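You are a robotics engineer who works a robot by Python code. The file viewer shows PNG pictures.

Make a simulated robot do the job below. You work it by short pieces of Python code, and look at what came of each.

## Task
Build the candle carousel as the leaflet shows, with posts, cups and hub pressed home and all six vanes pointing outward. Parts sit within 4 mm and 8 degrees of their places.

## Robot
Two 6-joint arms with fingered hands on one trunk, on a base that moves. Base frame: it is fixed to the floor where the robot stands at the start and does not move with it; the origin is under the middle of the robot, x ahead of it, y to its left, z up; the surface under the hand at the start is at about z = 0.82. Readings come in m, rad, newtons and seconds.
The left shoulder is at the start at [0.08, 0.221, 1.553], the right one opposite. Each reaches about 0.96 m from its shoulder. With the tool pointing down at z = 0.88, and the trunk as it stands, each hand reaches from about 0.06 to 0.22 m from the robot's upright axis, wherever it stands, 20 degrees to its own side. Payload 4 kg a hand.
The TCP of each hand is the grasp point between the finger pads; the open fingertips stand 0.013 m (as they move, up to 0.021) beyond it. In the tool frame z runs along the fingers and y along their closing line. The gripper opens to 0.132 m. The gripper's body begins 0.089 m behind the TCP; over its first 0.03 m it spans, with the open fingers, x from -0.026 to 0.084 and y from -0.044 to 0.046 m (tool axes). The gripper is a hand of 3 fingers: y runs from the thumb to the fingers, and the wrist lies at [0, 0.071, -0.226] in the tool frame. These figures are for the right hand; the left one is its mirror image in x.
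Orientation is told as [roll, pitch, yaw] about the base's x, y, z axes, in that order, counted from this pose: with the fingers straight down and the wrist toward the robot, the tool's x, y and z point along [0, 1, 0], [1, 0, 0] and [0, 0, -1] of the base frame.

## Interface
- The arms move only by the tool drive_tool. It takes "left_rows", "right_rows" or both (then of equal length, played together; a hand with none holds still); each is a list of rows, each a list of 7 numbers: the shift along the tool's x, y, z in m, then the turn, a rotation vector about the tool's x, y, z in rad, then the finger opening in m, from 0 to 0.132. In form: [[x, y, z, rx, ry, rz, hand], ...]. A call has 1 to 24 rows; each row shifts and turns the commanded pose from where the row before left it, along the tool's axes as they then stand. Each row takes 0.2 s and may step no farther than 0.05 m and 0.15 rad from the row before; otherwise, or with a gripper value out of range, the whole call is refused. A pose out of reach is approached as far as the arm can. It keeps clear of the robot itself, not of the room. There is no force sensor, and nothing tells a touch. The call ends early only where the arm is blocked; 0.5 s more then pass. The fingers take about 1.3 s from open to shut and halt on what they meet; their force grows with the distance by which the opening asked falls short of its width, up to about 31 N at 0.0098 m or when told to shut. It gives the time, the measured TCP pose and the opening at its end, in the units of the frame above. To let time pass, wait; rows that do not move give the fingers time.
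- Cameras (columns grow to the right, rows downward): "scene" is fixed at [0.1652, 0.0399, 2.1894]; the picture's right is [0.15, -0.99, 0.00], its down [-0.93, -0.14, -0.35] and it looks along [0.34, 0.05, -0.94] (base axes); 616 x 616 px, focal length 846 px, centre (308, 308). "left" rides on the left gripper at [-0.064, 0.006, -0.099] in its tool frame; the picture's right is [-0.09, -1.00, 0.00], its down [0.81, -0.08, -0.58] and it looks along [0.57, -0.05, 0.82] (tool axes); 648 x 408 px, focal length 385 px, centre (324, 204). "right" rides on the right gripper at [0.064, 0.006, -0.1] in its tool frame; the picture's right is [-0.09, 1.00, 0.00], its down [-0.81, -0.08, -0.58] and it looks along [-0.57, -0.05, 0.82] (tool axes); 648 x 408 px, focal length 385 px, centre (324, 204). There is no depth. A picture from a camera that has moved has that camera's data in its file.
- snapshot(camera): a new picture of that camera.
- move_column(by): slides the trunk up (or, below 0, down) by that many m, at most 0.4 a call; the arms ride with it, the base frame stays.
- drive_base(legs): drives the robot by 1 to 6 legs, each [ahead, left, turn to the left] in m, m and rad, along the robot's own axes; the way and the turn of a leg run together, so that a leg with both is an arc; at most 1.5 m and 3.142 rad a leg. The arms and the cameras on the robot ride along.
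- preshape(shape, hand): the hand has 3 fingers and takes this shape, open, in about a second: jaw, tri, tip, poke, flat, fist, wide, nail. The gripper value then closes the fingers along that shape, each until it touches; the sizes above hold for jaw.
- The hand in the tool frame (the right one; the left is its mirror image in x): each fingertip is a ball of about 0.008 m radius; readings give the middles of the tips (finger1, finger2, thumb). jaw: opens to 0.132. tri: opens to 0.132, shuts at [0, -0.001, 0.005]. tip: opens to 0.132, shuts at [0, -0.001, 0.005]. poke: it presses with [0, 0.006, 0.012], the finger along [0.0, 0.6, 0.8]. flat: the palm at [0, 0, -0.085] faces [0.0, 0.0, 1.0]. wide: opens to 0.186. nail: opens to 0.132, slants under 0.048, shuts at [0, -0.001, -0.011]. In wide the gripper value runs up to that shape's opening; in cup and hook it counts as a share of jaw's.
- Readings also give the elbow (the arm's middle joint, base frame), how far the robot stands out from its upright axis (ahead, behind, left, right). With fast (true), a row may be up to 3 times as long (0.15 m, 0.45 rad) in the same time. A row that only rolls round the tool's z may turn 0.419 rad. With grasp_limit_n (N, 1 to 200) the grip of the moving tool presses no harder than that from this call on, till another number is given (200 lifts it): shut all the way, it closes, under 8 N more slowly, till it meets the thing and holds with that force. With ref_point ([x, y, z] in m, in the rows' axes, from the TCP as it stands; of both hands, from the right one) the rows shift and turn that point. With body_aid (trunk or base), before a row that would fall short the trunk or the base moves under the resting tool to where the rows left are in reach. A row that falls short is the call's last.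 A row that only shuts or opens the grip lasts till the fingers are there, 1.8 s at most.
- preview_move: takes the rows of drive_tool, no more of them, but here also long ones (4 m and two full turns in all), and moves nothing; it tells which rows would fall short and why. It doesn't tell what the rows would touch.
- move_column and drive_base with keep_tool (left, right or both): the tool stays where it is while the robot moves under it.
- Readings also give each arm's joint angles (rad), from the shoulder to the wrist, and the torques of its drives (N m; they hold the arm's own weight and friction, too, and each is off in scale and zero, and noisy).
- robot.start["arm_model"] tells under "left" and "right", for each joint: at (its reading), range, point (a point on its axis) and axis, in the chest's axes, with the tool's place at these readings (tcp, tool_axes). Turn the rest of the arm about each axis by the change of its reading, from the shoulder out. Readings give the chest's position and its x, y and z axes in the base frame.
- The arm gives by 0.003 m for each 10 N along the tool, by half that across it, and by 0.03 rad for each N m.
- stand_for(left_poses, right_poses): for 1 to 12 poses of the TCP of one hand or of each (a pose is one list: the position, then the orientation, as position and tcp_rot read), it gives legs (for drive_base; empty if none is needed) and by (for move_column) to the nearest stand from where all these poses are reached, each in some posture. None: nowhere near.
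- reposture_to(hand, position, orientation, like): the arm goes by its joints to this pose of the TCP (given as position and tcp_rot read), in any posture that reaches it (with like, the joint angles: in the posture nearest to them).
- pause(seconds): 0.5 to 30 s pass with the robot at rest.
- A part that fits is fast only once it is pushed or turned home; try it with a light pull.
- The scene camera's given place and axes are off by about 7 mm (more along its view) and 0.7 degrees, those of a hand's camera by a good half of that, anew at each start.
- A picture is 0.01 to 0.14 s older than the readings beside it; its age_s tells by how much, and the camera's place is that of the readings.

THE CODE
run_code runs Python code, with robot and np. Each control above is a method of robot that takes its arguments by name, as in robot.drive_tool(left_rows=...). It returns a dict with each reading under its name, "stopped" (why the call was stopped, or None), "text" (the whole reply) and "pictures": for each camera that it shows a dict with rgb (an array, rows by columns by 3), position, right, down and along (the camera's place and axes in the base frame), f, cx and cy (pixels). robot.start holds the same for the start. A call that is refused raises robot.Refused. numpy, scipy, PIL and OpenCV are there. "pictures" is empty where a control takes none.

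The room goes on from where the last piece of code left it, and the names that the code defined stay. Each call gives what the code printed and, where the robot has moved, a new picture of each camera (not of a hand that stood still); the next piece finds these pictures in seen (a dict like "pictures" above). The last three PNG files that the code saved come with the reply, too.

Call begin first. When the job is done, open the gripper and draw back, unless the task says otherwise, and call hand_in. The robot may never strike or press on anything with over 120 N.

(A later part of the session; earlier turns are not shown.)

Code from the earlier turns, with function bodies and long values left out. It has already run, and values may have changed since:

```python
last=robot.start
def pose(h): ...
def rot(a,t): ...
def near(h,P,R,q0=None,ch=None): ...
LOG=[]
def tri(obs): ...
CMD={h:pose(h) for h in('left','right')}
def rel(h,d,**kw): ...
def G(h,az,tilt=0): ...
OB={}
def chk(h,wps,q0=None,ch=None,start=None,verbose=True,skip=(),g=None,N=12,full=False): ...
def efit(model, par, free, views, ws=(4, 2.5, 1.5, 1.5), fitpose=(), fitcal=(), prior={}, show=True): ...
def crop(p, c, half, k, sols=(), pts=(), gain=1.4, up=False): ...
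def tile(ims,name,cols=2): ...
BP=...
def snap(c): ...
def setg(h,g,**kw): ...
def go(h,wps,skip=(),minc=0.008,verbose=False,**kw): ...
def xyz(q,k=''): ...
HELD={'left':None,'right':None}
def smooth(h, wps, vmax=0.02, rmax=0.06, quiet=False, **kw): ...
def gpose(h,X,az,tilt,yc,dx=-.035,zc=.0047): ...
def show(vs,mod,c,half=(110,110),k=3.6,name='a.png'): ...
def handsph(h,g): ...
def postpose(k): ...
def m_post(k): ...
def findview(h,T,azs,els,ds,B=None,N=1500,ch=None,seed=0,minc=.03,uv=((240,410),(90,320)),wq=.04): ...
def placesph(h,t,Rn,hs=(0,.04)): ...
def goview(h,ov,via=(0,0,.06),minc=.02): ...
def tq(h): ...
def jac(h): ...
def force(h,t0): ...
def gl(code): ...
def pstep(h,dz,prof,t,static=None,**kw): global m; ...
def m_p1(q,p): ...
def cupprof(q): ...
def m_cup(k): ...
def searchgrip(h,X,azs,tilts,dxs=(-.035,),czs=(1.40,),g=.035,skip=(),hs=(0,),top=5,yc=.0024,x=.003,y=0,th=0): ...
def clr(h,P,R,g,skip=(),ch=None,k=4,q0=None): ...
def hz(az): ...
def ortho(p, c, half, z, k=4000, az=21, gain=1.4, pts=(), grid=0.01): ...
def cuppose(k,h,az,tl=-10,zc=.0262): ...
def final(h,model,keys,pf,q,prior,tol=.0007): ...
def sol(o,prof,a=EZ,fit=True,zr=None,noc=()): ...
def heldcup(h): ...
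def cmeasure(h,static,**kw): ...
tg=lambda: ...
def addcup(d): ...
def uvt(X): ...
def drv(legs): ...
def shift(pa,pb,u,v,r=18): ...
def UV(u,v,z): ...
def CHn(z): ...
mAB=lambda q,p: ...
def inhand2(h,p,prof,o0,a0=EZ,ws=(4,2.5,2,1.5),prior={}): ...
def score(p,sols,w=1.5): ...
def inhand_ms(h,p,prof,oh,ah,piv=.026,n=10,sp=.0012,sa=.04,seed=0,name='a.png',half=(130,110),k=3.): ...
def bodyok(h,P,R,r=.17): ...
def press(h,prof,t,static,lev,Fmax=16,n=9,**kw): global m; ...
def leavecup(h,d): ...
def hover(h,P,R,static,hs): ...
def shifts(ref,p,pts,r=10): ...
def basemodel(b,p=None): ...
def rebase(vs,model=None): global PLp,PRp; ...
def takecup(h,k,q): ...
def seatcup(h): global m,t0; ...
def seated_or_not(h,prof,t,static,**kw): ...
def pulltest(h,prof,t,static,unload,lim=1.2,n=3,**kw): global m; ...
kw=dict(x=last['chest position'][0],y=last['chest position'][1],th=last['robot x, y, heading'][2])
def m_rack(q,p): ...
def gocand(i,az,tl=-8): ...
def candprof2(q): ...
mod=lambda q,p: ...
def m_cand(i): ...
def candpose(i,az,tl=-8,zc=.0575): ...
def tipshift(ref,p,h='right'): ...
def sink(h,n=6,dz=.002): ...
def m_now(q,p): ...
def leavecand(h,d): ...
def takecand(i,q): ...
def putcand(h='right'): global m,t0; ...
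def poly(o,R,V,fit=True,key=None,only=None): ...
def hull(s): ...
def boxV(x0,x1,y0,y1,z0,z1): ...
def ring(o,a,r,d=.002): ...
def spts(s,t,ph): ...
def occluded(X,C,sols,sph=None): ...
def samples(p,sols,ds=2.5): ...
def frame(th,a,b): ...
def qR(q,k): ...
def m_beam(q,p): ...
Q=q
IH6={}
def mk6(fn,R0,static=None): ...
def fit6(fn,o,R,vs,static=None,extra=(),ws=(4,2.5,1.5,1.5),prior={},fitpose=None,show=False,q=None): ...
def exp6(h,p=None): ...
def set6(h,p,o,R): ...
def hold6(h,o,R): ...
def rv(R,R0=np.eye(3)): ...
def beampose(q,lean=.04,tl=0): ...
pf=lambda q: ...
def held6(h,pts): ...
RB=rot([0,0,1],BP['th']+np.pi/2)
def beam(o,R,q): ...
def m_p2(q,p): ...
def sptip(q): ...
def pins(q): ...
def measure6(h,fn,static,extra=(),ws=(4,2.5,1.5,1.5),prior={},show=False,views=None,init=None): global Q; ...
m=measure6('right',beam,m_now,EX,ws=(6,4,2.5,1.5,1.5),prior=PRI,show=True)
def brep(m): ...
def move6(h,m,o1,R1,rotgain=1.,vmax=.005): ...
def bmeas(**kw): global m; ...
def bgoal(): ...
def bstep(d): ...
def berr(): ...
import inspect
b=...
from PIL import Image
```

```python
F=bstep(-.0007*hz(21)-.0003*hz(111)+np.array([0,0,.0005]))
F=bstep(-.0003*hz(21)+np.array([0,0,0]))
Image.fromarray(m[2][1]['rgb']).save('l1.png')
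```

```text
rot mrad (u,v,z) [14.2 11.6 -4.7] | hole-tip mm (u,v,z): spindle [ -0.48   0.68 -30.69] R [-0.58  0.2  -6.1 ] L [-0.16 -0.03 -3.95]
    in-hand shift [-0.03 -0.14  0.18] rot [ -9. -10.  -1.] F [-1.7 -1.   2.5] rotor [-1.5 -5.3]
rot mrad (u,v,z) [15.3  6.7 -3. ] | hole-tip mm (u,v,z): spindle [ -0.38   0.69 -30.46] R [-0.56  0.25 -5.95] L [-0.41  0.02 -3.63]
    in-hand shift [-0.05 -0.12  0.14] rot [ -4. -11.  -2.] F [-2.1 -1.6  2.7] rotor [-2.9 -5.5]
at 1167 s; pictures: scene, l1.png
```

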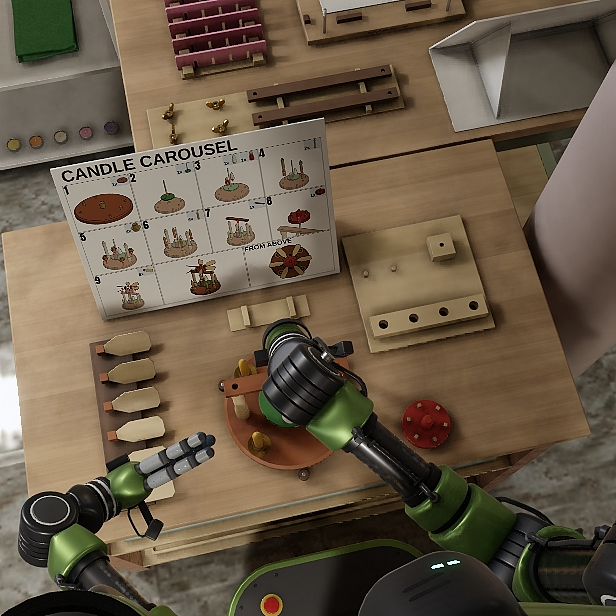

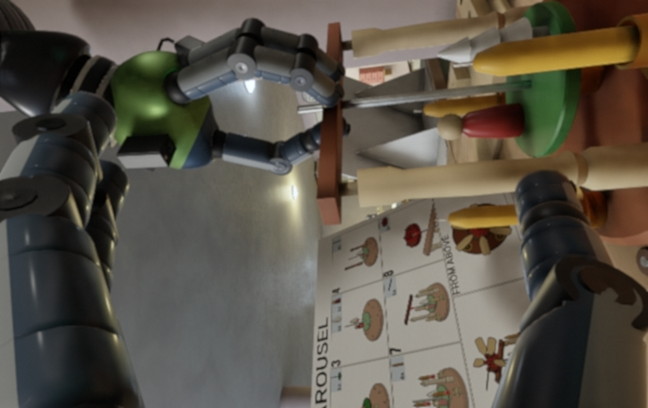

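```python
for i in range(7):
    F=bstep(np.array([0,0,-.002])+(.0002*hz(21) if i==0 else 0))
    o,R=m[:2];b=o-R[:,2]*Q['bH']
    if F[2]<-4 or np.linalg.norm(rv(R,RB))>.03 or b[2]<.9955: break
print(b)
Image.fromarray(m[2][1]['rgb']).save('l1.png')
```

```text
rot mrad (u,v,z) [ 2.8  7.2 -2.3] | hole-tip mm (u,v,z): spindle [ -0.37   0.94 -31.93] R [-0.43  0.49 -6.47] L [-0.4   0.28 -6.05]
    in-hand shift [ 0.04 -0.16 -0.04] rot [-4.  2. -3.] F [-0.9  1.1  0.8] rotor [-2.6 -5.4]
rot mrad (u,v,z) [-0.5  5.  -1.2] | hole-tip mm (u,v,z): spindle [ -0.39   1.46 -34.44] R [-0.47  0.72 -8.74] L [-0.6   0.51 -8.81]
    in-hand shift [-0.12 -0.3   0.09] rot [-2.  6. -4.] F [-3.8 -1.8  1.5] rotor [-2.5 -7.3]
rot mrad (u,v,z) [ 0.7  6.8 -1.6] | hole-tip mm (u,v,z): spindle [ -0.38   1.24 -35.81] R [ -0.47   0.68 -10.19] L [ -0.55   0.47 -10.09]
    in-hand shift [-0.05 -0.37  0.03] rot [-4.  3. -3.] F [-2.8 -2.3  1.3] rotor [-2.8 -6.2]
rot mrad (u,v,z) [ 2.2 12.1 -3.8] | hole-tip mm (u,v,z): spindle [ -0.36   0.78 -38.17] R [ -0.44   0.5  -12.67] L [ -0.16   0.29 -12.34]
    in-hand shift [-0.27 -0.3   0.37] rot [-9.  0. -2.] F [ 0.1 -0.4  1.2] rotor [-2.4 -4. ]
rot mrad (u,v,z) [ 3.4 13.6 -4.5] | hole-tip mm (u,v,z): spindle [  0.     0.64 -39.54] R [ -0.07   0.22 -14.13] L [  0.31   0.01 -13.61]
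    in-hand shift [-0.22 -0.31  0.23] rot [-12.   1.  -1.] F [-0.8 -1.9  1.5] rotor [-1.6 -4.8]
[0.4941 0.1237 0.9948]
at 1169 s; pictures: scene, right, l1.png
```

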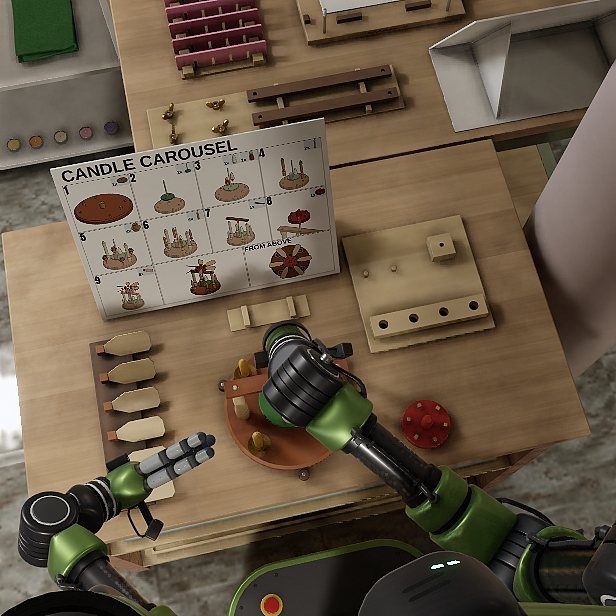

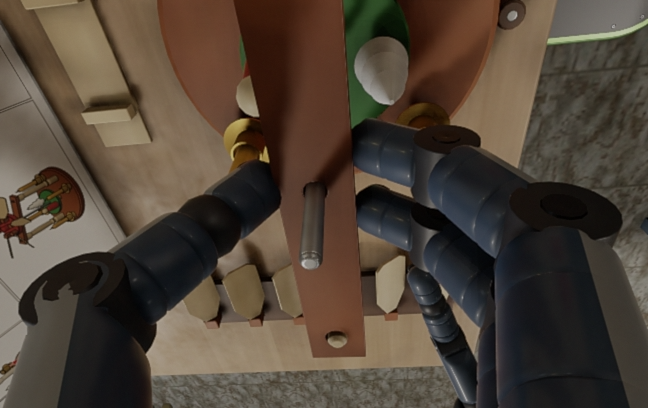

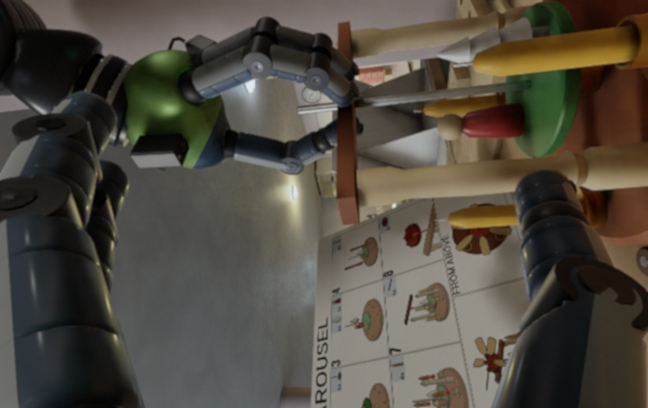

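```python
for i in range(3):
    F=bstep(np.array([0,0,-.0012]))
    if F[2]<-3: break
o,R=m[:2];print(o)
Image.fromarray(m[2][1]['rgb']).save('l1.png')
```

```text
rot mrad (u,v,z) [ 1.7  8.2 -3.9] | hole-tip mm (u,v,z): spindle [  0.06   0.68 -40.44] R [  0.14   0.07 -14.89] L [  0.42  -0.15 -14.64]
    in-hand shift [-0.28 -0.24  0.04] rot [-6.  4. -2.] F [-0.2 -1.2  0.4] rotor [-0.6 -5.7]
rot mrad (u,v,z) [ 1.5  1.8 -4.2] | hole-tip mm (u,v,z): spindle [  0.08   0.69 -40.45] R [  0.16   0.1  -14.9 ] L [  0.48  -0.11 -14.68]
    in-hand shift [-0.42 -0.27 -0.04] rot [-0.  4. -2.] F [-1.5 -2.  -0.9] rotor [-0.5 -5.5]
rot mrad (u,v,z) [ 1.5  5.  -2.5] | hole-tip mm (u,v,z): spindle [  0.23   0.66 -40.46] R [  0.34   0.17 -14.91] L [  0.41  -0.04 -14.68]
    in-hand shift [-0.33 -0.3  -0.42] rot [-4.  3. -2.] F [-0.2 -1.2 -4.2] rotor [-1.3 -5.1]
[0.4944 0.1237 1.0031]
at 1170 s; pictures: scene, l1.png
```

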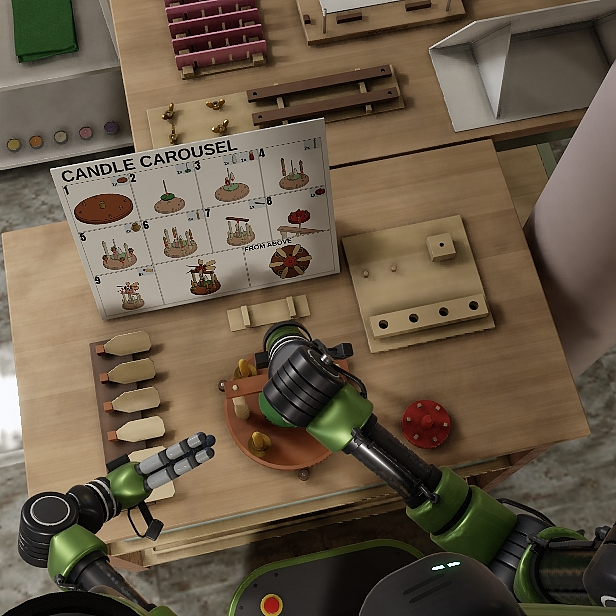

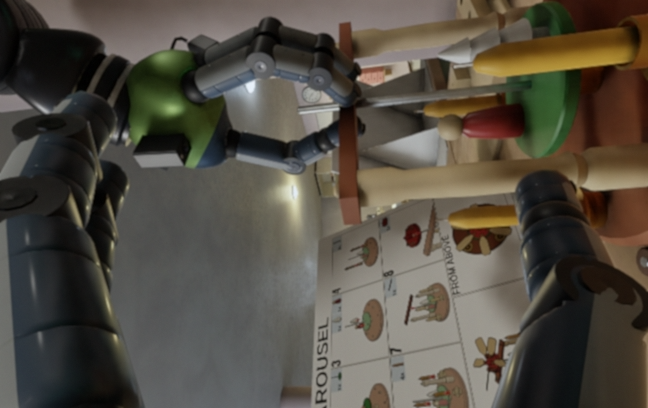

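```python
BEAM=(m[0].copy(),m[1].copy())
rel('right',[0,0,.001],step=.002,quiet=True)
setg('right',.030);setg('right',.045)
rel('right',[0,0,.05],step=.01,quiet=True)
HELD['right']=None
print({k:v for k,v in OB.items()})
```

```text
{'pillar': (0.93, -0.45, 0.17, 0, 2.2), 'base': (np.float64(0.4938999453701112), np.float64(0.12367443665593761), 0.106, 0.81, 0.844), 'bearing': (np.float64(0.4938999453701112), np.float64(0.12367443665593761), 0.01, 0.82, 0.866), 'hub': (0.4998, -0.1002, 0.039, 0.81, 0.857), 'disc': (0.818, -0.095, 0.025, 0.81, 0.85), 'vane0': (np.float64(0.547), np.float64(0.405), 0.05, 0.82, 0.86), 'vane1': (np.float64(0.5015000000000001), np.float64(0.38720000000000004), 0.05, 0.82, 0.86), 'vane2': (np.float64(0.45600000000000007), np.float64(0.3694), 0.05, 0.82, 0.86), 'vane3': (np.float64(0.41050000000000003), np.float64(0.3516), 0.05, 0.82, 0.86), 'vane4': (np.float64(0.36500000000000005), np.float64(0.33380000000000004), 0.05, 0.82, 0.86), 'vane5': (np.float64(0.31950000000000006), np.float64(0.31600000000000006), 0.05, 0.82, 0.86), 'peg90': (np.float64(0.46672526625930255), np.float64(0.19465004384055126), 0.005, 0.84, 0.859), 'peg-90': (np.float64(0.5210746244809199), np.float64(0.052698829471323955), 0.005, 0.84, 0.859), 'spindle': (np.float64(0.4938999453701112), np.float64(0.12367443665593761), 0.004, 0.82, 1.035), 'rotor': (np.float64(0.4938999453701112), np.float64(0.12367443665593761), 0.047, 0.86, 0.882), 'tree': (np.float64(0.46330266841069684), np.float64(0.11392529581755292), 0.016, 0.88, 0.944), 'man': (np.float64(0.5230638702968031), np.float64(0.13338193974869622), 0.013, 0.88, 0.938), 'postR': (np.float64(0.5210746244809199), np.float64(0.052698829471323955), 0.0112, 0.84, 0.995), 'postRpin': (np.float64(0.5210746244809199), np.float64(0.052698829471323955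), 0.004, 0.99, 1.009), 'postL': (np.float64(0.46672526625930255), np.float64(0.19465004384055126), 0.0112, 0.84, 0.995), 'postLpin': (np.float64(0.46672526625930255), np.float64(0.19465004384055126), 0.004, 0.99, 1.009), 'cup135': (np.float64(0.41719166151154397), np.float64(0.15790657342058428), 0.0105, 0.84, 0.876), 'cupf135': (np.float64(0.41719166151154397), np.float64(0.15790657342058428), 0.019, 0.84, 0.86), 'wedge0': (np.float64(0.7384759777438658), np.float64(0.08531254477063388), 0.018, 0.81, 0.826), 'wedge1': (np.float64(0.7571475862738098), np.float64(0.09247990376153986), 0.018, 0.81, 0.826), 'wedge2': (np.float64(0.7758191948037539), np.float64(0.0996472627524459), 0.018, 0.81, 0.826), 'wedge3': (np.float64(0.7944908033336979), np.float64(0.10681462174335188), 0.018, 0.81, 0.826), 'wedge4': (np.float64(0.813162411863642), np.float64(0.11398198073425791), 0.018, 0.81, 0.826), 'wedge5': (np.float64(0.831834020393586), np.float64(0.1211493397251639), 0.018, 0.81, 0.826), 'wedge6': (np.float64(0.8505056289235301), np.float64(0.12831669871606993), 0.018, 0.81, 0.826), 'wedge7': (np.float64(0.8691772374534742), np.float64(0.13548405770697597), 0.018, 0.81, 0.826), 'wedge8': (np.float64(0.8878488459834182), np.float64(0.14265141669788195), 0.018, 0.81, 0.826), 'wedge9': (np.float64(0.9065204545133623), np.float64(0.149818775688788), 0.018, 0.81, 0.826), 'cup-135': (np.float64(0.4601678082208296), np.float64(0.04696553260803202), 0.0105, 0.84, 0.876), 'cupf-135': (np.float64(0.4601678082208296), np.float64(0.04696553260803202), 0.019, 0.84, 0.86), 'cup45': (np.float64(0.5281320821347579), np.float64(0.20038272051450484), 0.0105, 0.84, 0.876), 'cupf45': (np.float64(0.5281320821347579), np.float64(0.20038272051450484), 0.019, 0.84, 0.86), 'cup-45': (np.float64(0.5706082292286785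), np.float64(0.08944229989129096), 0.0105, 0.84, 0.876), 'cupf-45': (np.float64(0.5706082292286785), np.float64(0.08944229989129096), 0.019, 0.84, 0.86), 'cand-45': (np.float64(0.5706082292286785), np.float64(0.08944229989129096), 0.008, 0.86, 0.946), 'cand45': (np.float64(0.5281320821347579), np.float64(0.20038272051450484), 0.008, 0.86, 0.946), 'cand135': (np.float64(0.41719166151154397), np.float64(0.15790657342058426), 0.008, 0.86, 0.946), 'cand-135': (np.float64(0.4596678086054646), np.float64(0.04696615279737036), 0.008, 0.86, 0.946), 'stand': (np.float64(0.6532240275363507), np.float64(0.18518457190457344), 0.06, 0.81, 0.835)}
at 1174 s; pictures: scene, right
```

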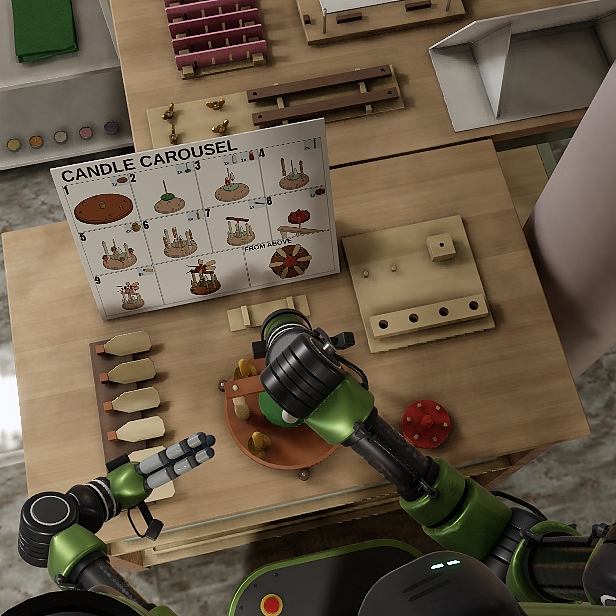

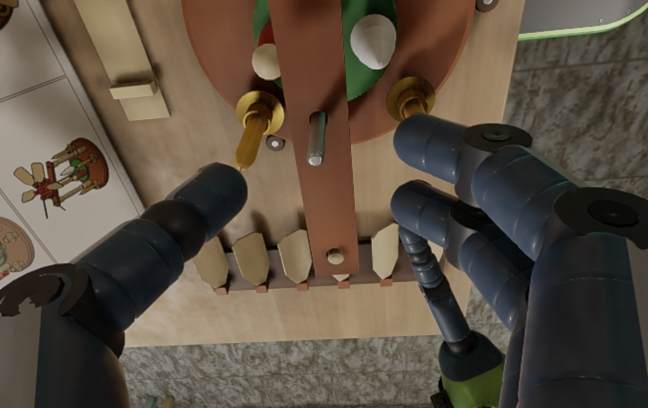

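```python
m_c4=m_now
def m_now(q,p): return m_c4(q,p)+beam(BEAM[0],BEAM[1],q)
for i,s in enumerate(np.linspace(-.082,.082,11)):
    X=BEAM[0]+BEAM[1][:,0]*s;OB['beam%d'%i]=(X[0],X[1],.0145,.993,1.004)
print(near('right',*CMD['right']),last['chest position'])
HB=np.array([.4998,-.1002,.845])
print(uvt(HB))
o=searchgrip('right',[.4998,-.1002,.853],range(-140,61,10),(0,),czs=(1.45,1.54),g=.04,skip=('hub',),hs=(0,.1),top=12,**kw)
o=searchgrip('right',[BP['x'],BP['y'],1.055],range(-140,61,10),(0,),czs=(1.5,1.54,1.58),g=.04,skip=('spindle',),hs=(0,.03),top=12,**kw)
sc=snap('scene');tile([crop(sc,HB,40,8),crop(sc,(290,235),60,5.33)],'a.png')
```

```text
(array([-0.6974,  0.003 ,  1.9958, -0.4186, -1.4085, -2.48  ]), 0.5219840262678908) [0.0984, -0.054, 1.5396]
[ 0.431 -0.273  0.845]
   (0.325, 1.54, -140, 0, -0.035, array([-0.34, -0.25,  1.69, -0.67, -1.47, -1.48]), 0.31, (0.025, 'table'))
   (0.325, 1.54, -140, 0, -0.035, array([-0.34, -0.25,  1.69,  2.47,  1.47,  1.66]), 0.31, (0.025, 'table'))
   (0.325, 1.54, -130, 0, -0.035, array([-0.33, -0.28,  1.71, -0.67, -1.36, -1.62]), np.float64(0.28), (0.025, 'table'))
   (0.325, 1.54, -130, 0, -0.035, array([-0.33, -0.28,  1.71,  2.47,  1.36,  1.52]), np.float64(0.28), (0.025, 'table'))
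   (0.325, 1.54, 10, 0, -0.035, array([ 0.09, -0.27,  1.7 ,  0.67, -1.4 ,  1.57]), np.float64(0.3), (0.025, 'table'))
   (0.325, 1.54, 10, 0, -0.035, array([ 0.09, -0.27,  1.7 , -2.47,  1.4 , -1.57]), np.float64(0.3), (0.025, 'table'))
   (0.325, 1.54, 20, 0, -0.035, array([ 0.09, -0.24,  1.68,  0.66, -1.51,  1.44]), 0.27, (0.025, 'table'))
   (0.325, 1.54, 20, 0, -0.035, array([ 0.09, -0.24,  1.68, -2.48,  1.51, -1.7 ]), 0.27, (0.025, 'table'))
   (np.float64(0.324), 1.54, 0, 0, -0.035, array([ 0.08, -0.3 ,  1.72,  0.66, -1.28,  1.71]), np.float64(0.25), (0.025, 'table'))
   (np.float64(0.324), 1.54, 0, 0, -0.035, array([ 0.08, -0.3 ,  1.72, -2.48,  1.28, -1.43]), np.float64(0.25), (0.025, 'table'))
   (np.float64(0.319), 1.54, -120, 0, -0.035, array([-0.32, -0.31,  1.73, -0.66, -1.24, -1.77]), np.float64(0.23), (0.025, 'table'))
   (np.float64(0.319), 1.54, -120, 0, -0.035, array([-0.32, -0.31,  1.73,  2.49,  1.24,  1.37]), np.float64(0.23), (0.025, 'table'))
   (0.325, 1.5, -80, 0, -0.035, array([-0.71,  0.13,  2.01, -0.51, -1.68, -2.41]), 0.25, (0.043, 'beam6'))
   (0.325, 1.5, -70, 0, -0.035, array([-0.69,  0.11,  2.04, -0.41, -1.61, -2.56]), 0.31, (0.043, 'beam5'))
   (0.325, 1.5, -60, 0, -0.035, array([-0.67,  0.09,  2.06, -0.31, -1.56, -2.72]), 0.26, (0.043, 'beam4'))
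   (0.325, 1.5, 0, 0, -0.035, array([-0.51,  0.11,  2.04,  0.4 , -1.6 ,  2.58]), 0.32, (0.041, 'beam7'))
   (0.325, 1.5, 10, 0, -0.035, array([-0.5 ,  0.13,  2.02,  0.5 , -1.67,  2.43]), 0.26, (0.041, 'beam7'))
   (0.325, 1.54, -90, 0, -0.035, array([-0.73,  0.11,  1.91, -0.58, -1.66, -2.21]), 0.27, (0.043, 'beam6'))
   (0.325, 1.54, -90, 0, -0.035, array([-0.73,  0.11,  1.91,  2.56,  1.66,  0.93]), 0.27, (0.043, 'beam6'))
   (0.325, 1.54, -80, 0, -0.035, array([-0.71,  0.08,  1.94, -0.51, -1.58, -2.36]), 0.35, (0.043, 'beam6'))
   (0.325, 1.54, -70, 0, -0.035, array([-0.69,  0.07,  1.96, -0.42, -1.51, -2.51]), 0.42, (0.043, 'beam5'))
   (0.325, 1.54, -60, 0, -0.035, array([-0.67,  0.05,  1.98, -0.31, -1.45, -2.68]), 0.29, (0.043, 'beam4'))
   (0.325, 1.54, -10, 0, -0.035, array([-0.54,  0.05,  1.98,  0.3 , -1.44,  2.7 ]), 0.27, (0.041, 'beam7'))
   (0.325, 1.54, 0, 0, -0.035, array([-0.51,  0.06,  1.97,  0.4 , -1.5 ,  2.54]), 0.43, (0.041, 'beam7'))
at 1174 s; pictures: a.png
```

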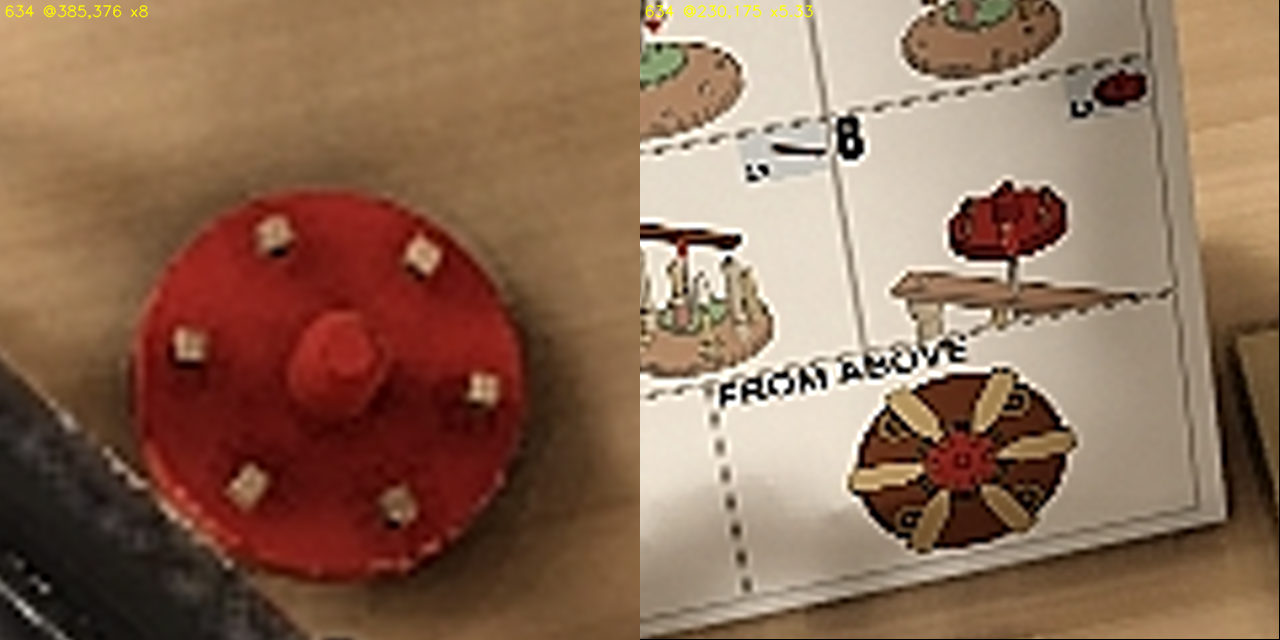

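```python
setg('right',.10)
P,R=gpose('right',[.4998,-.1002,.95],-125,0,0)
P1=CMD['right'][0]+[0,-.02,.02]
W=[(P1,CMD['right'][1]),(np.array([.51,-.08,1.08]),G('right',-105)),(P,R)]
chk('right',W)
```

```text
wp [0.4918 0.1023 1.0697] q [-0.67 -0.02  2.09 -0.4  -1.46 -2.53] margin 0.47 min 0.47 jump 0.02 clear (0.043, 'spindle')
wp [ 0.51 -0.08  1.08] q [-0.36 -0.25  2.34 -0.57 -1.65 -2.33] margin 0.22 min 0.22 jump 0.04 clear (0.054, 'spindle')
wp [ 0.4999 -0.1003  0.9547] q [-0.33 -0.32  2.03 -0.64 -1.52 -1.86] margin 0.48 min 0.22 jump 0.04 clear (0.084, 'hub')
at 1175 s; pictures: scene, right
```

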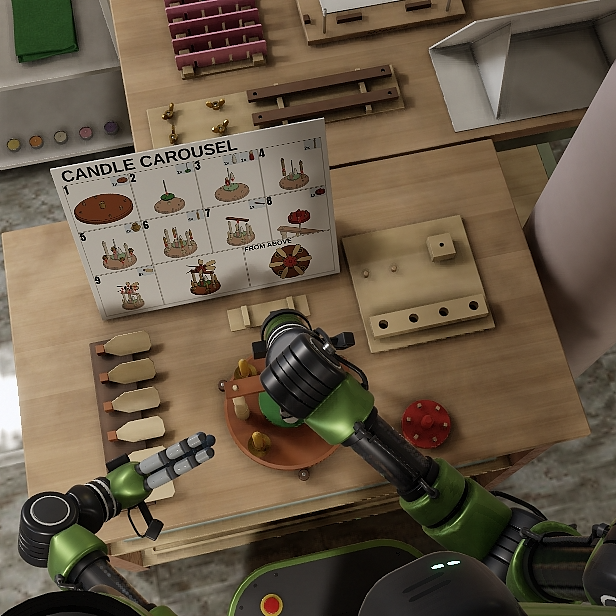

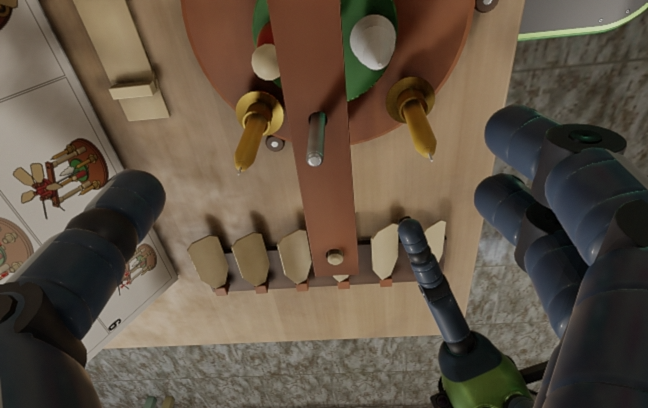

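```python
go('right',W,step=.03,rstep=.09);h1=snap('right')
P,R=gpose('right',[.4998,-.1002,.895],-125,0,0)
smooth('right',[(P,R)]);h2=snap('right')
tile([crop(h1,HB,80,4),crop(h2,HB,110,2.9)],'a.png')
```

```text
right t 1179.0 P [ 0.5021 -0.0971  0.9539] err mm [ 2.2  3.2 -0.8] mrad [-1. -2.  0.] open 0.0992 q [-0.35 -0.32  2.03 -0.64 -1.53 -1.85] cz 1.5415
right t 1180.4 P [ 0.5031 -0.0997  0.9003] err mm [3.2 0.6 0.6] mrad [-3. -0.  0.] open 0.0992 q [-0.34 -0.31  1.86 -0.65 -1.4  -1.76] cz 1.5415
at 1180 s; pictures: scene, right, a.png
```

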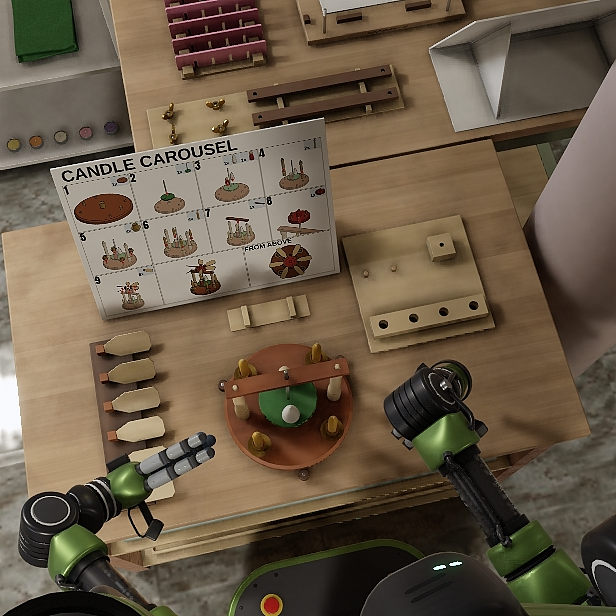

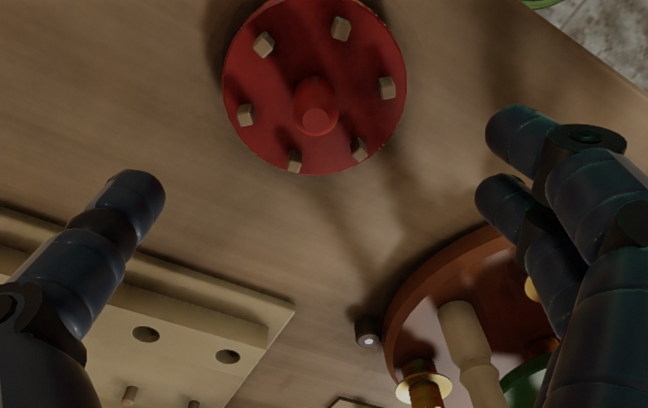

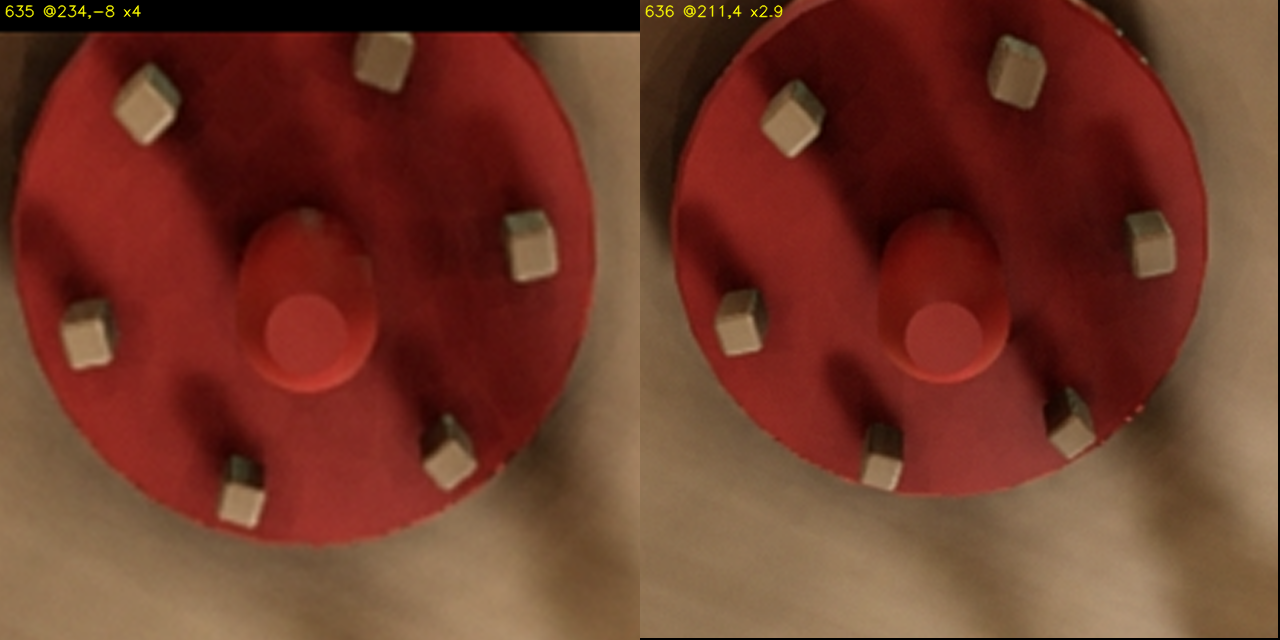

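```python
ov=findview('right',HB,(-180,180),(15,38),(.15,.2),N=2500,minc=.025)
print(len(ov))
for o in ov[:12]: print(round(o[0],2),np.round(o[3],2),o[4],o[5])
```

```text
-0.02 [ 0.4452 -0.1369  0.8649] [ 0.76 -0.2   1.33  0.41 -1.77 -1.65] (0.036, 'hub') (48, 30, 0.18, 387, 227)
-0.02 [ 0.443  -0.1057  0.8927] [-1.5  -0.19  0.78 -1.74 -1.57 -2.28] (0.032, 'hub') (-7, 31, 0.19, 290, 237)
-0.05 [ 0.4487 -0.0666  0.9026] [-1.41 -0.19  0.86 -1.86 -1.51 -2.21] (0.027, 'hub') (-17, 35, 0.2, 388, 230)
44
-0.02 [ 0.76 -0.2   1.33  0.41 -1.77 -1.65] (0.036, 'hub') (48, 30, 0.18, 387, 227)
-0.02 [-1.5  -0.19  0.78 -1.74 -1.57 -2.28] (0.032, 'hub') (-7, 31, 0.19, 290, 237)
-0.05 [-1.41 -0.19  0.86 -1.86 -1.51 -2.21] (0.027, 'hub') (-17, 35, 0.2, 388, 230)
-0.05 [ 0.81 -0.28  0.82  1.47 -1.63 -1.39] (0.026, 'hub') (17, 32, 0.16, 364, 286)
-0.05 [ 1.1  -0.3   1.29  0.54 -1.74 -1.52] (0.036, 'hub') (41, 25, 0.2, 367, 124)
-0.09 [-1.58 -0.27  1.04 -1.57 -1.81 -1.4 ] (0.038, 'hub') (14, 28, 0.19, 282, 126)
-0.1 [ 0.24  0.07  1.4   0.77 -1.65  2.05] (0.043, 'hub') (171, 35, 0.2, 337, 158)
-0.1 [ 0.16  0.05  1.41  0.69 -1.56  1.84] (0.037, 'hub') (-179, 34, 0.2, 342, 246)
-0.1 [ 0.43 -0.16  1.63  0.85 -1.35  2.3 ] (0.037, 'hub') (136, 36, 0.19, 347, 143)
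-0.12 [ 0.9  -0.31  1.4   0.73 -1.78 -1.55] (0.025, 'hub') (38, 38, 0.19, 266, 270)
-0.12 [-0.02  0.01  1.49  0.45 -1.41  2.07] (0.026, 'hub') (-168, 37, 0.19, 376, 242)
-0.12 [ 0.08  0.1   1.36  0.58 -1.7   1.73] (0.029, 'hub') (-169, 34, 0.19, 295, 234)
at 1180 s; pictures: none, as the robot has not moved
```

```python
HV=[h1,h2]
for az,d,lat,z in[(-125,.08,0,.885),(-140,.04,.05,.89),(-115,.04,-.05,.89)]:
    X=np.array([.4998,-.1002,z])+hz(az)*d+hz(az+90)*lat
    P,R=gpose('right',X,az,0,0);print(clr('right',P,R,.1))
    print(chk('right',[(P,R)],verbose=False,full=True))
```

```text
(array([-0.23, -0.5 ,  1.96, -0.65, -1.26, -1.79]), 0.61, [('hub', 49), ('table', 56), ('base', 149), ('cupf-135', 150)])
(0.6098670328443481, (0.031, 'hub'), np.float64(0.01664744640878668))
(array([-0.14, -0.36,  1.88, -0.66, -1.42, -1.69]), 0.59, [('hub', 25), ('table', 61), ('base', 129), ('cupf-135', 134)])
(0.5909220921282519, (0.025, 'hub'), np.float64(0.01799380783138657))
(array([-0.46, -0.48,  1.96, -0.65, -1.31, -1.76]), 0.61, [('hub', 22), ('table', 61), ('beam0', 120), ('cupf-135', 120)])
(0.6091163099359875, (0.022, 'hub'), np.float64(0.014665755394020152))
at 1180 s; pictures: none, as the robot has not moved
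```

```python
for az,d,lat,z in[(-140,.04,.05,.90),(-165,.07,0.01,.89),(-150,.02,-.035,.90)]:
    X=np.array([.4998,-.1002,z])+hz(az)*d+hz(az+90)*lat
    P,R=gpose('right',X,az,0,0);c=clr('right',P,R,.1);print(c)
    r=chk('right',[(P,R)],verbose=False,full=True);print(r)
    if c[0][1]>-.39 and r[1][0]>.02 and r[0]>.1:
        smooth('right',[(P,R)]);HV.append(snap('right'))
tile([crop(p,HB,100,3.2) for p in HV[2:]],'a.png')
```

```text
(array([-0.14, -0.36,  1.91, -0.66, -1.44, -1.71]), 0.57, [('hub', 35), ('table', 71), ('base', 133), ('cupf-135', 137)])
(0.5685132422385188, (0.032, 'hub'), np.float64(0.017994308887960803))
right t 1182.1 P [ 0.5031 -0.1639  0.9049] err mm [1.7 0.4 0.2] mrad [ 1. -2. -1.] open 0.0992 q [-0.14 -0.37  1.92 -0.66 -1.44 -1.71] cz 1.5415
(array([-0.41, -0.37,  1.88, -0.59, -1.83, -1.12]), 0.17, [('hub', 41), ('table', 61), ('cupf-135', 95), ('cand-135', 96)])
(0.1725269773273188, (0.032, 'hub'), np.float64(0.04981581825379111))
right t 1184.9 P [ 0.4356 -0.128   0.8957] err mm [0.8 0.1 1. ] mrad [ 3. -3.  1.] open 0.0992 q [-0.42 -0.38  1.9  -0.59 -1.84 -1.12] cz 1.5415
(array([-0.48, -0.27,  1.84, -0.64, -1.77, -1.32]), 0.24, [('hub', 32), ('cand-135', 50), ('cup-135', 57), ('cupf-135', 58)])
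(0.17697412861114414, (0.03, 'hub'), np.float64(0.02022673169285305))
right t 1186.7 P [ 0.4657 -0.0785  0.906 ] err mm [0.6 1.5 1.3] mrad [-3.  2. -7.] open 0.0992 q [-0.49 -0.27  1.84 -0.64 -1.78 -1.31] cz 1.5415
at 1187 s; pictures: scene, right, a.png
```

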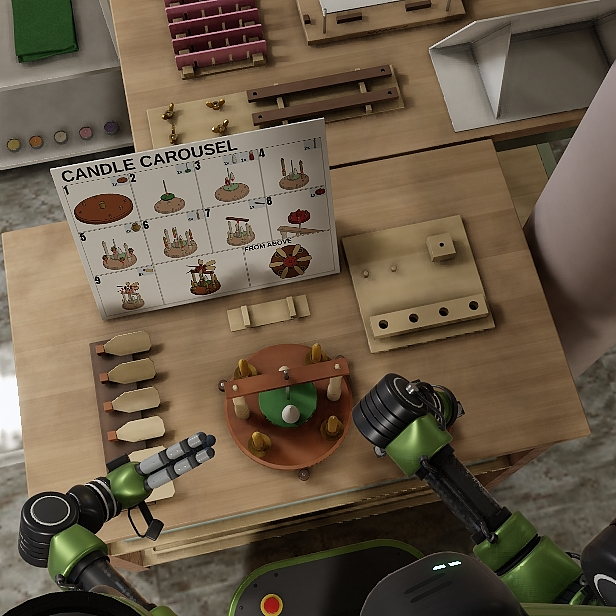

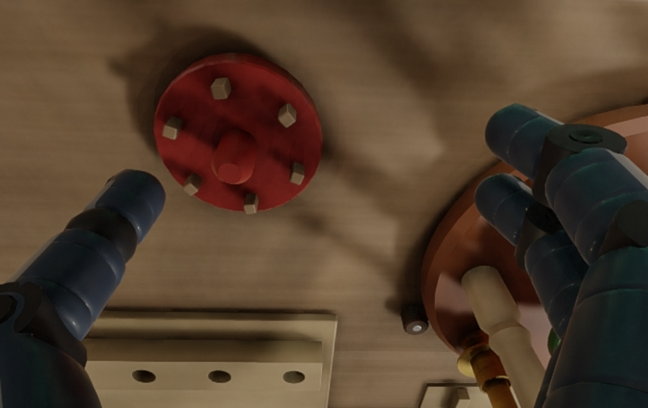

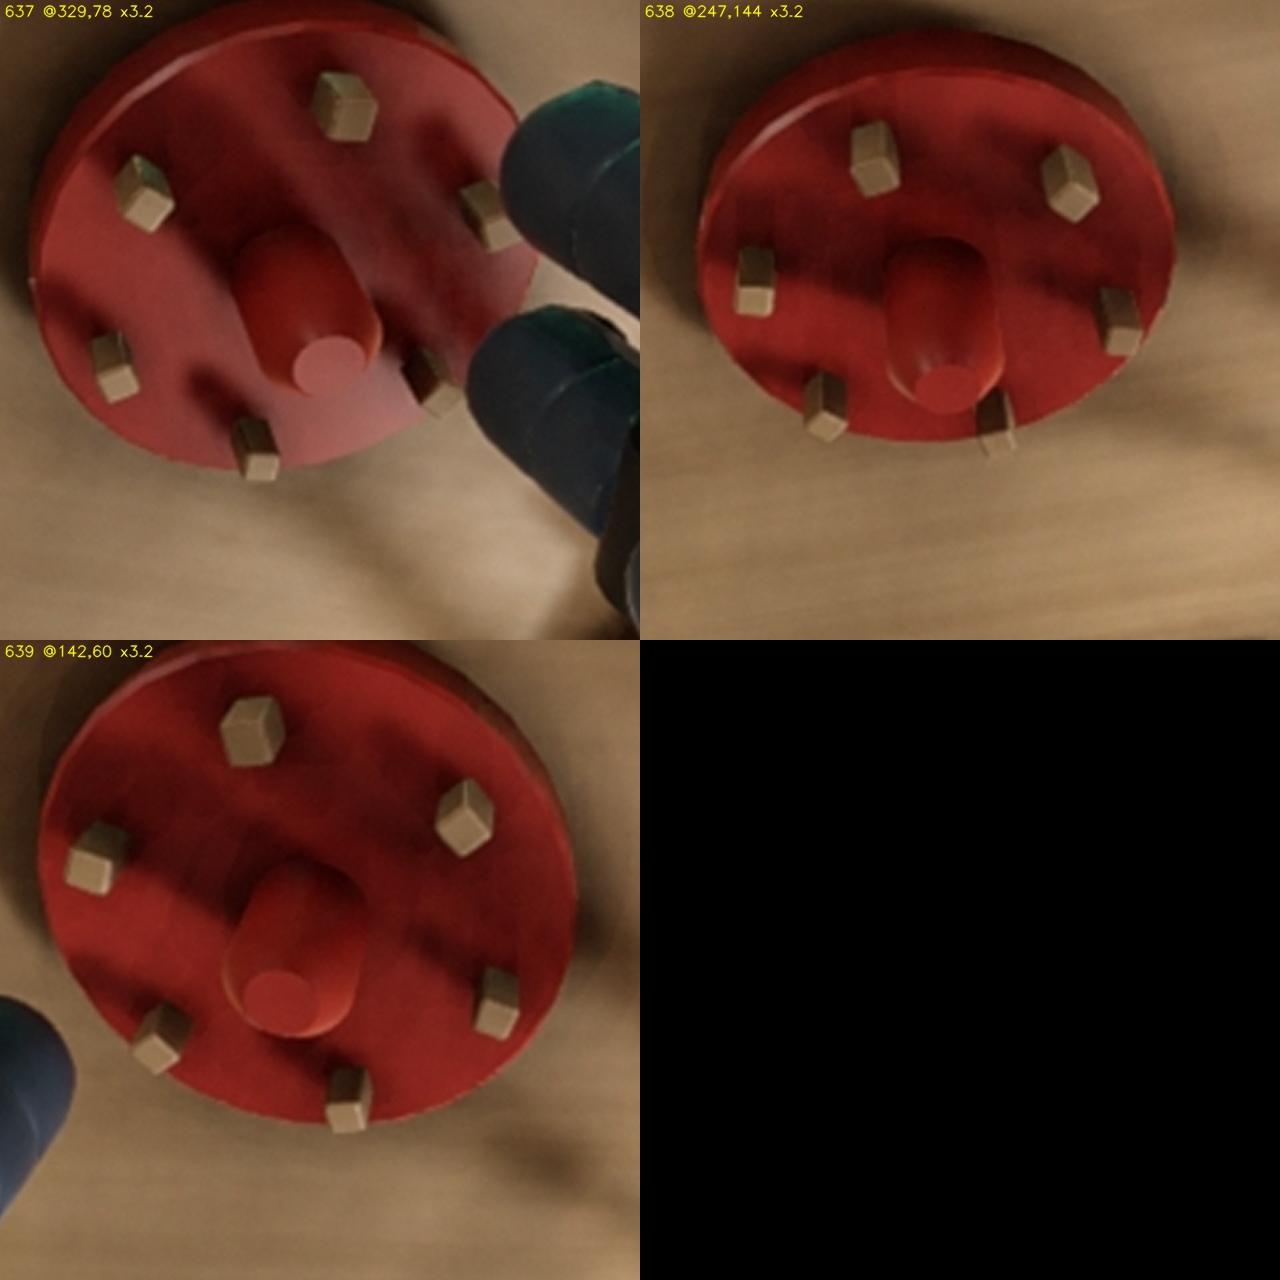

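```python
def cp_(p,x0,y0,k,x,y): return (p,x0+(x-(k-1)/2)/k,y0+(y-(k-1)/2)/k)
fr=[(LOG[636],211,4,2.9),(LOG[637],329,78,3.2),(LOG[638],247,144,3.2),(LOG[639],142,60,3.2)]
pp={'K':[(303,337),(329,366),(304,389),(279,362)],'A':[(151,133),(151,211),(117,301),(90,233)],'B':[(377,85),(349,122),(238,177),(249,105)],'C':[(514,257),(500,230),(436,202),(465,189)],'D':[(432,438),(440,397),(481,340),(495,379)],'E':[(241,472),(261,466),(357,443),(346,476)],'F':[(100,336),(119,383),(186,425),(157,413)]}
HP={}
for k,v in pp.items():
    X,r=tri([cp_(*f,*xy) for f,xy in zip(fr,v)]);HP[k]=X;d=X-HP['K'];print(k,X,r,round(np.hypot(d[0],d[1])*1e3,1),round(np.degrees(np.arctan2(d[1],d[0])),1))
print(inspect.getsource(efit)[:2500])
```

```text
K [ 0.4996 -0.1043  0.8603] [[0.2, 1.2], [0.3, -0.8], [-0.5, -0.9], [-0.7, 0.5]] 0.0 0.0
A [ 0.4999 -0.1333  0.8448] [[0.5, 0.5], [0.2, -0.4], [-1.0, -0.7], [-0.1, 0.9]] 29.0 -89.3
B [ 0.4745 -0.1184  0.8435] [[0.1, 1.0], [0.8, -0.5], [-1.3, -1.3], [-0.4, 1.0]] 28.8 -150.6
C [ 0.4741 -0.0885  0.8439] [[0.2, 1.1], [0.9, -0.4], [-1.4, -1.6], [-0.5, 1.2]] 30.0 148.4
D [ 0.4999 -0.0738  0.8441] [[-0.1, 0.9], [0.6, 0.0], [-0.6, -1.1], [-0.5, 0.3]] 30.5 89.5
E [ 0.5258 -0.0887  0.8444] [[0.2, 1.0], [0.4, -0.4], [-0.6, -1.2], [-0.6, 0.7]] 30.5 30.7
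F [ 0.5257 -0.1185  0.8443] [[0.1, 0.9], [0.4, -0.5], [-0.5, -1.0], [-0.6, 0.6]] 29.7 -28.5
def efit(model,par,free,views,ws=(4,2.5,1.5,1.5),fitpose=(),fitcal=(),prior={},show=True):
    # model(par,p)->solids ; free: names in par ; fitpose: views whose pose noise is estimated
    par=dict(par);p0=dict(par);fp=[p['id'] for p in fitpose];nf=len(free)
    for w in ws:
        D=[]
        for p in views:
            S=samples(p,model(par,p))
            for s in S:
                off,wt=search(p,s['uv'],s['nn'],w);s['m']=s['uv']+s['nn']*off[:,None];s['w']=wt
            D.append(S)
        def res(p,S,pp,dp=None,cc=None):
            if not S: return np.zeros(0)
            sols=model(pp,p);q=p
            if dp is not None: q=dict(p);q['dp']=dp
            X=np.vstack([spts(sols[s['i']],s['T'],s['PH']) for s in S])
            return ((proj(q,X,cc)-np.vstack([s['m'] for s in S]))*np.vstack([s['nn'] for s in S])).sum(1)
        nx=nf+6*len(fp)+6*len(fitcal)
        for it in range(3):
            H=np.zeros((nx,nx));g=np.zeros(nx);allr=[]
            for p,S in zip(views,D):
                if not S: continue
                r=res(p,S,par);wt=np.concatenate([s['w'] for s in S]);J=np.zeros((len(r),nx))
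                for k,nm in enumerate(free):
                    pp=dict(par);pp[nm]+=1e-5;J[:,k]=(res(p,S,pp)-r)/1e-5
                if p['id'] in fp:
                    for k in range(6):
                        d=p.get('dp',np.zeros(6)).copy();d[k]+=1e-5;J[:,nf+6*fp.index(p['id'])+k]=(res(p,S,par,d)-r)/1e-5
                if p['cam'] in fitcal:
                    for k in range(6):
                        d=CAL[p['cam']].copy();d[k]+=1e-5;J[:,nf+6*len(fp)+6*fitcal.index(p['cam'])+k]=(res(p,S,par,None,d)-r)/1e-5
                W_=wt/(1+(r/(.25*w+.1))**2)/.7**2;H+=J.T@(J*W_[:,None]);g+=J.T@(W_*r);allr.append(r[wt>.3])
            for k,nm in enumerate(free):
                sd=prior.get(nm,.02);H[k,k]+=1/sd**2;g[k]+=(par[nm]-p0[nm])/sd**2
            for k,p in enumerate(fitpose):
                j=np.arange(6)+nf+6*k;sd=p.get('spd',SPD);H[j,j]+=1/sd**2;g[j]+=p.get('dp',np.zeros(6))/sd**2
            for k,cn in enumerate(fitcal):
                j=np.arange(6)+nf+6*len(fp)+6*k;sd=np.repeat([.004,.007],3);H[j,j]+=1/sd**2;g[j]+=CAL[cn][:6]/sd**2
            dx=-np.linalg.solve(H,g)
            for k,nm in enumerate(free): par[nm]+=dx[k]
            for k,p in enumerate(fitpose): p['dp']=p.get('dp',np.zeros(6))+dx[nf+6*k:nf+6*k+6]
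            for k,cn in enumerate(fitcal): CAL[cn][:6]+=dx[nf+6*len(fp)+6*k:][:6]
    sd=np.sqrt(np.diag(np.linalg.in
at 1187 s; pictures: none, as the robot has not moved
```

```python
print([k for k in Q if k[0] in 'uUH'])
Q.update(uR=.039,uT=.012,uK=.0085,uKh=.036,uKt=.040,uKr=.005,uP=.030,uw=.003,uPh=.024,ux=.5,uy=-.1035,uz=.8203,uth=np.radians(30))
def hubprof(q): return [(0,0),(0,q['uR']),(q['uT'],q['uR']),(q['uT'],q['uK']),(q['uKh'],q['uK']),(q['uKt'],q['uKr']),(q['uKt'],0)]
def hub(o,R,q):
    S=[sol(o,hubprof(q),R[:,2])]
    for i in range(6):
        Ri=R@rot([0,0,1],i*np.pi/3);w=q['uw']
        S.append(poly(o,Ri,boxV(q['uP']-w,q['uP']+w,-w,w,q['uT'],q['uPh'])))
    return S
def m_hub(q,p): return hub(xyz(q,'u'),rot([0,0,1],q['uth']),q)
tile([crop(p,HB,100,3.2,m_hub(Q,p)) for p in HV[1:]],'a.png')
```

```text
['H', 'uR', 'uh1', 'uh2', 'uF', 'ur', 'uH', 'ui']
at 1187 s; pictures: a.png
```

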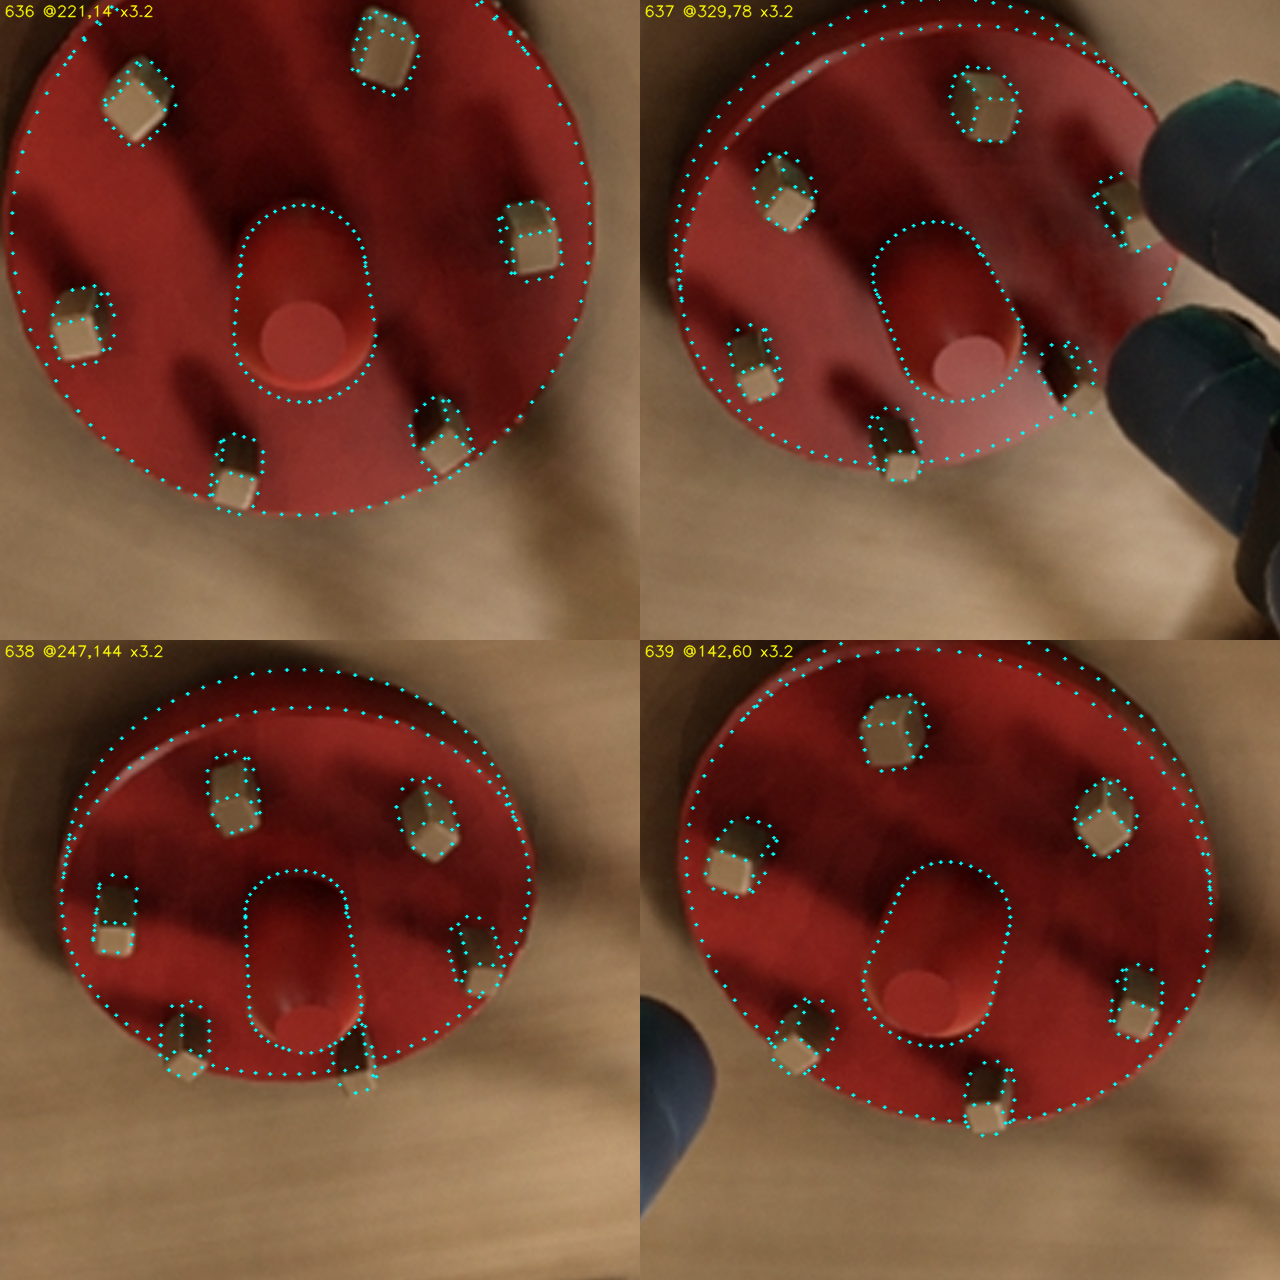

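```python
for k in['uK','uKh','uKr','uKt','uP','uPh','uT','uth','uw','ux','uy','uz']: Q.pop(k)
Q['uR']=.0117
Q.update(wR=.0395,wT=.012,wK=.009,wKh=.034,wKt=.040,wKr=.005,wP=.030,ww=.0029,wPh=.024,wx=.5,wy=-.1035,wz=.8203,wth=np.radians(30))
def hubprof(q): return [(0,0),(0,q['wR']),(q['wT'],q['wR']),(q['wT'],q['wK']),(q['wKh'],q['wK']),(q['wKt'],q['wKr']),(q['wKt'],0)]
def hub(o,R,q):
    S=[sol(o,hubprof(q),R[:,2])]
    for i in range(6):
        Ri=R@rot([0,0,1],i*np.pi/3);w=q['ww']
        S.append(poly(o,Ri,boxV(q['wP']-w,q['wP']+w,-w,w,q['wT'],q['wPh'])))
    return S
def m_hub(q,p): return hub(xyz(q,'w'),rot([0,0,1],q['wth']),q)
for p in HV: p.pop('dp',None)
Q=efit(m_hub,Q,['wx','wy','wz','wth','wR','wT','wK','wKh','wKt','wKr','wP','ww','wPh'],HV,fitpose=HV,ws=(3,2,1.5,1.5),prior=dict(wz=.0005,wth=.05))
tile([crop(p,HB,100,3.2,m_hub(Q,p)) for p in HV[1:]],'a.png')
```

```text
n [223, 341, 317, 351, 354] med [0.25, 0.3, 0.28, 0.28, 0.28]
wx=500.07(0.42) wy=-103.58(0.39) wz=820.41(0.47) wth=524.46(0.93) wR=39.90(0.13) wT=11.84(0.18) wK=8.86(0.04) wKh=33.62(0.23) wKt=39.08(0.22) wKr=5.05(0.04) wP=30.02(0.10) ww=2.79(0.02) wPh=23.74(0.18)
at 1187 s; pictures: a.png
```

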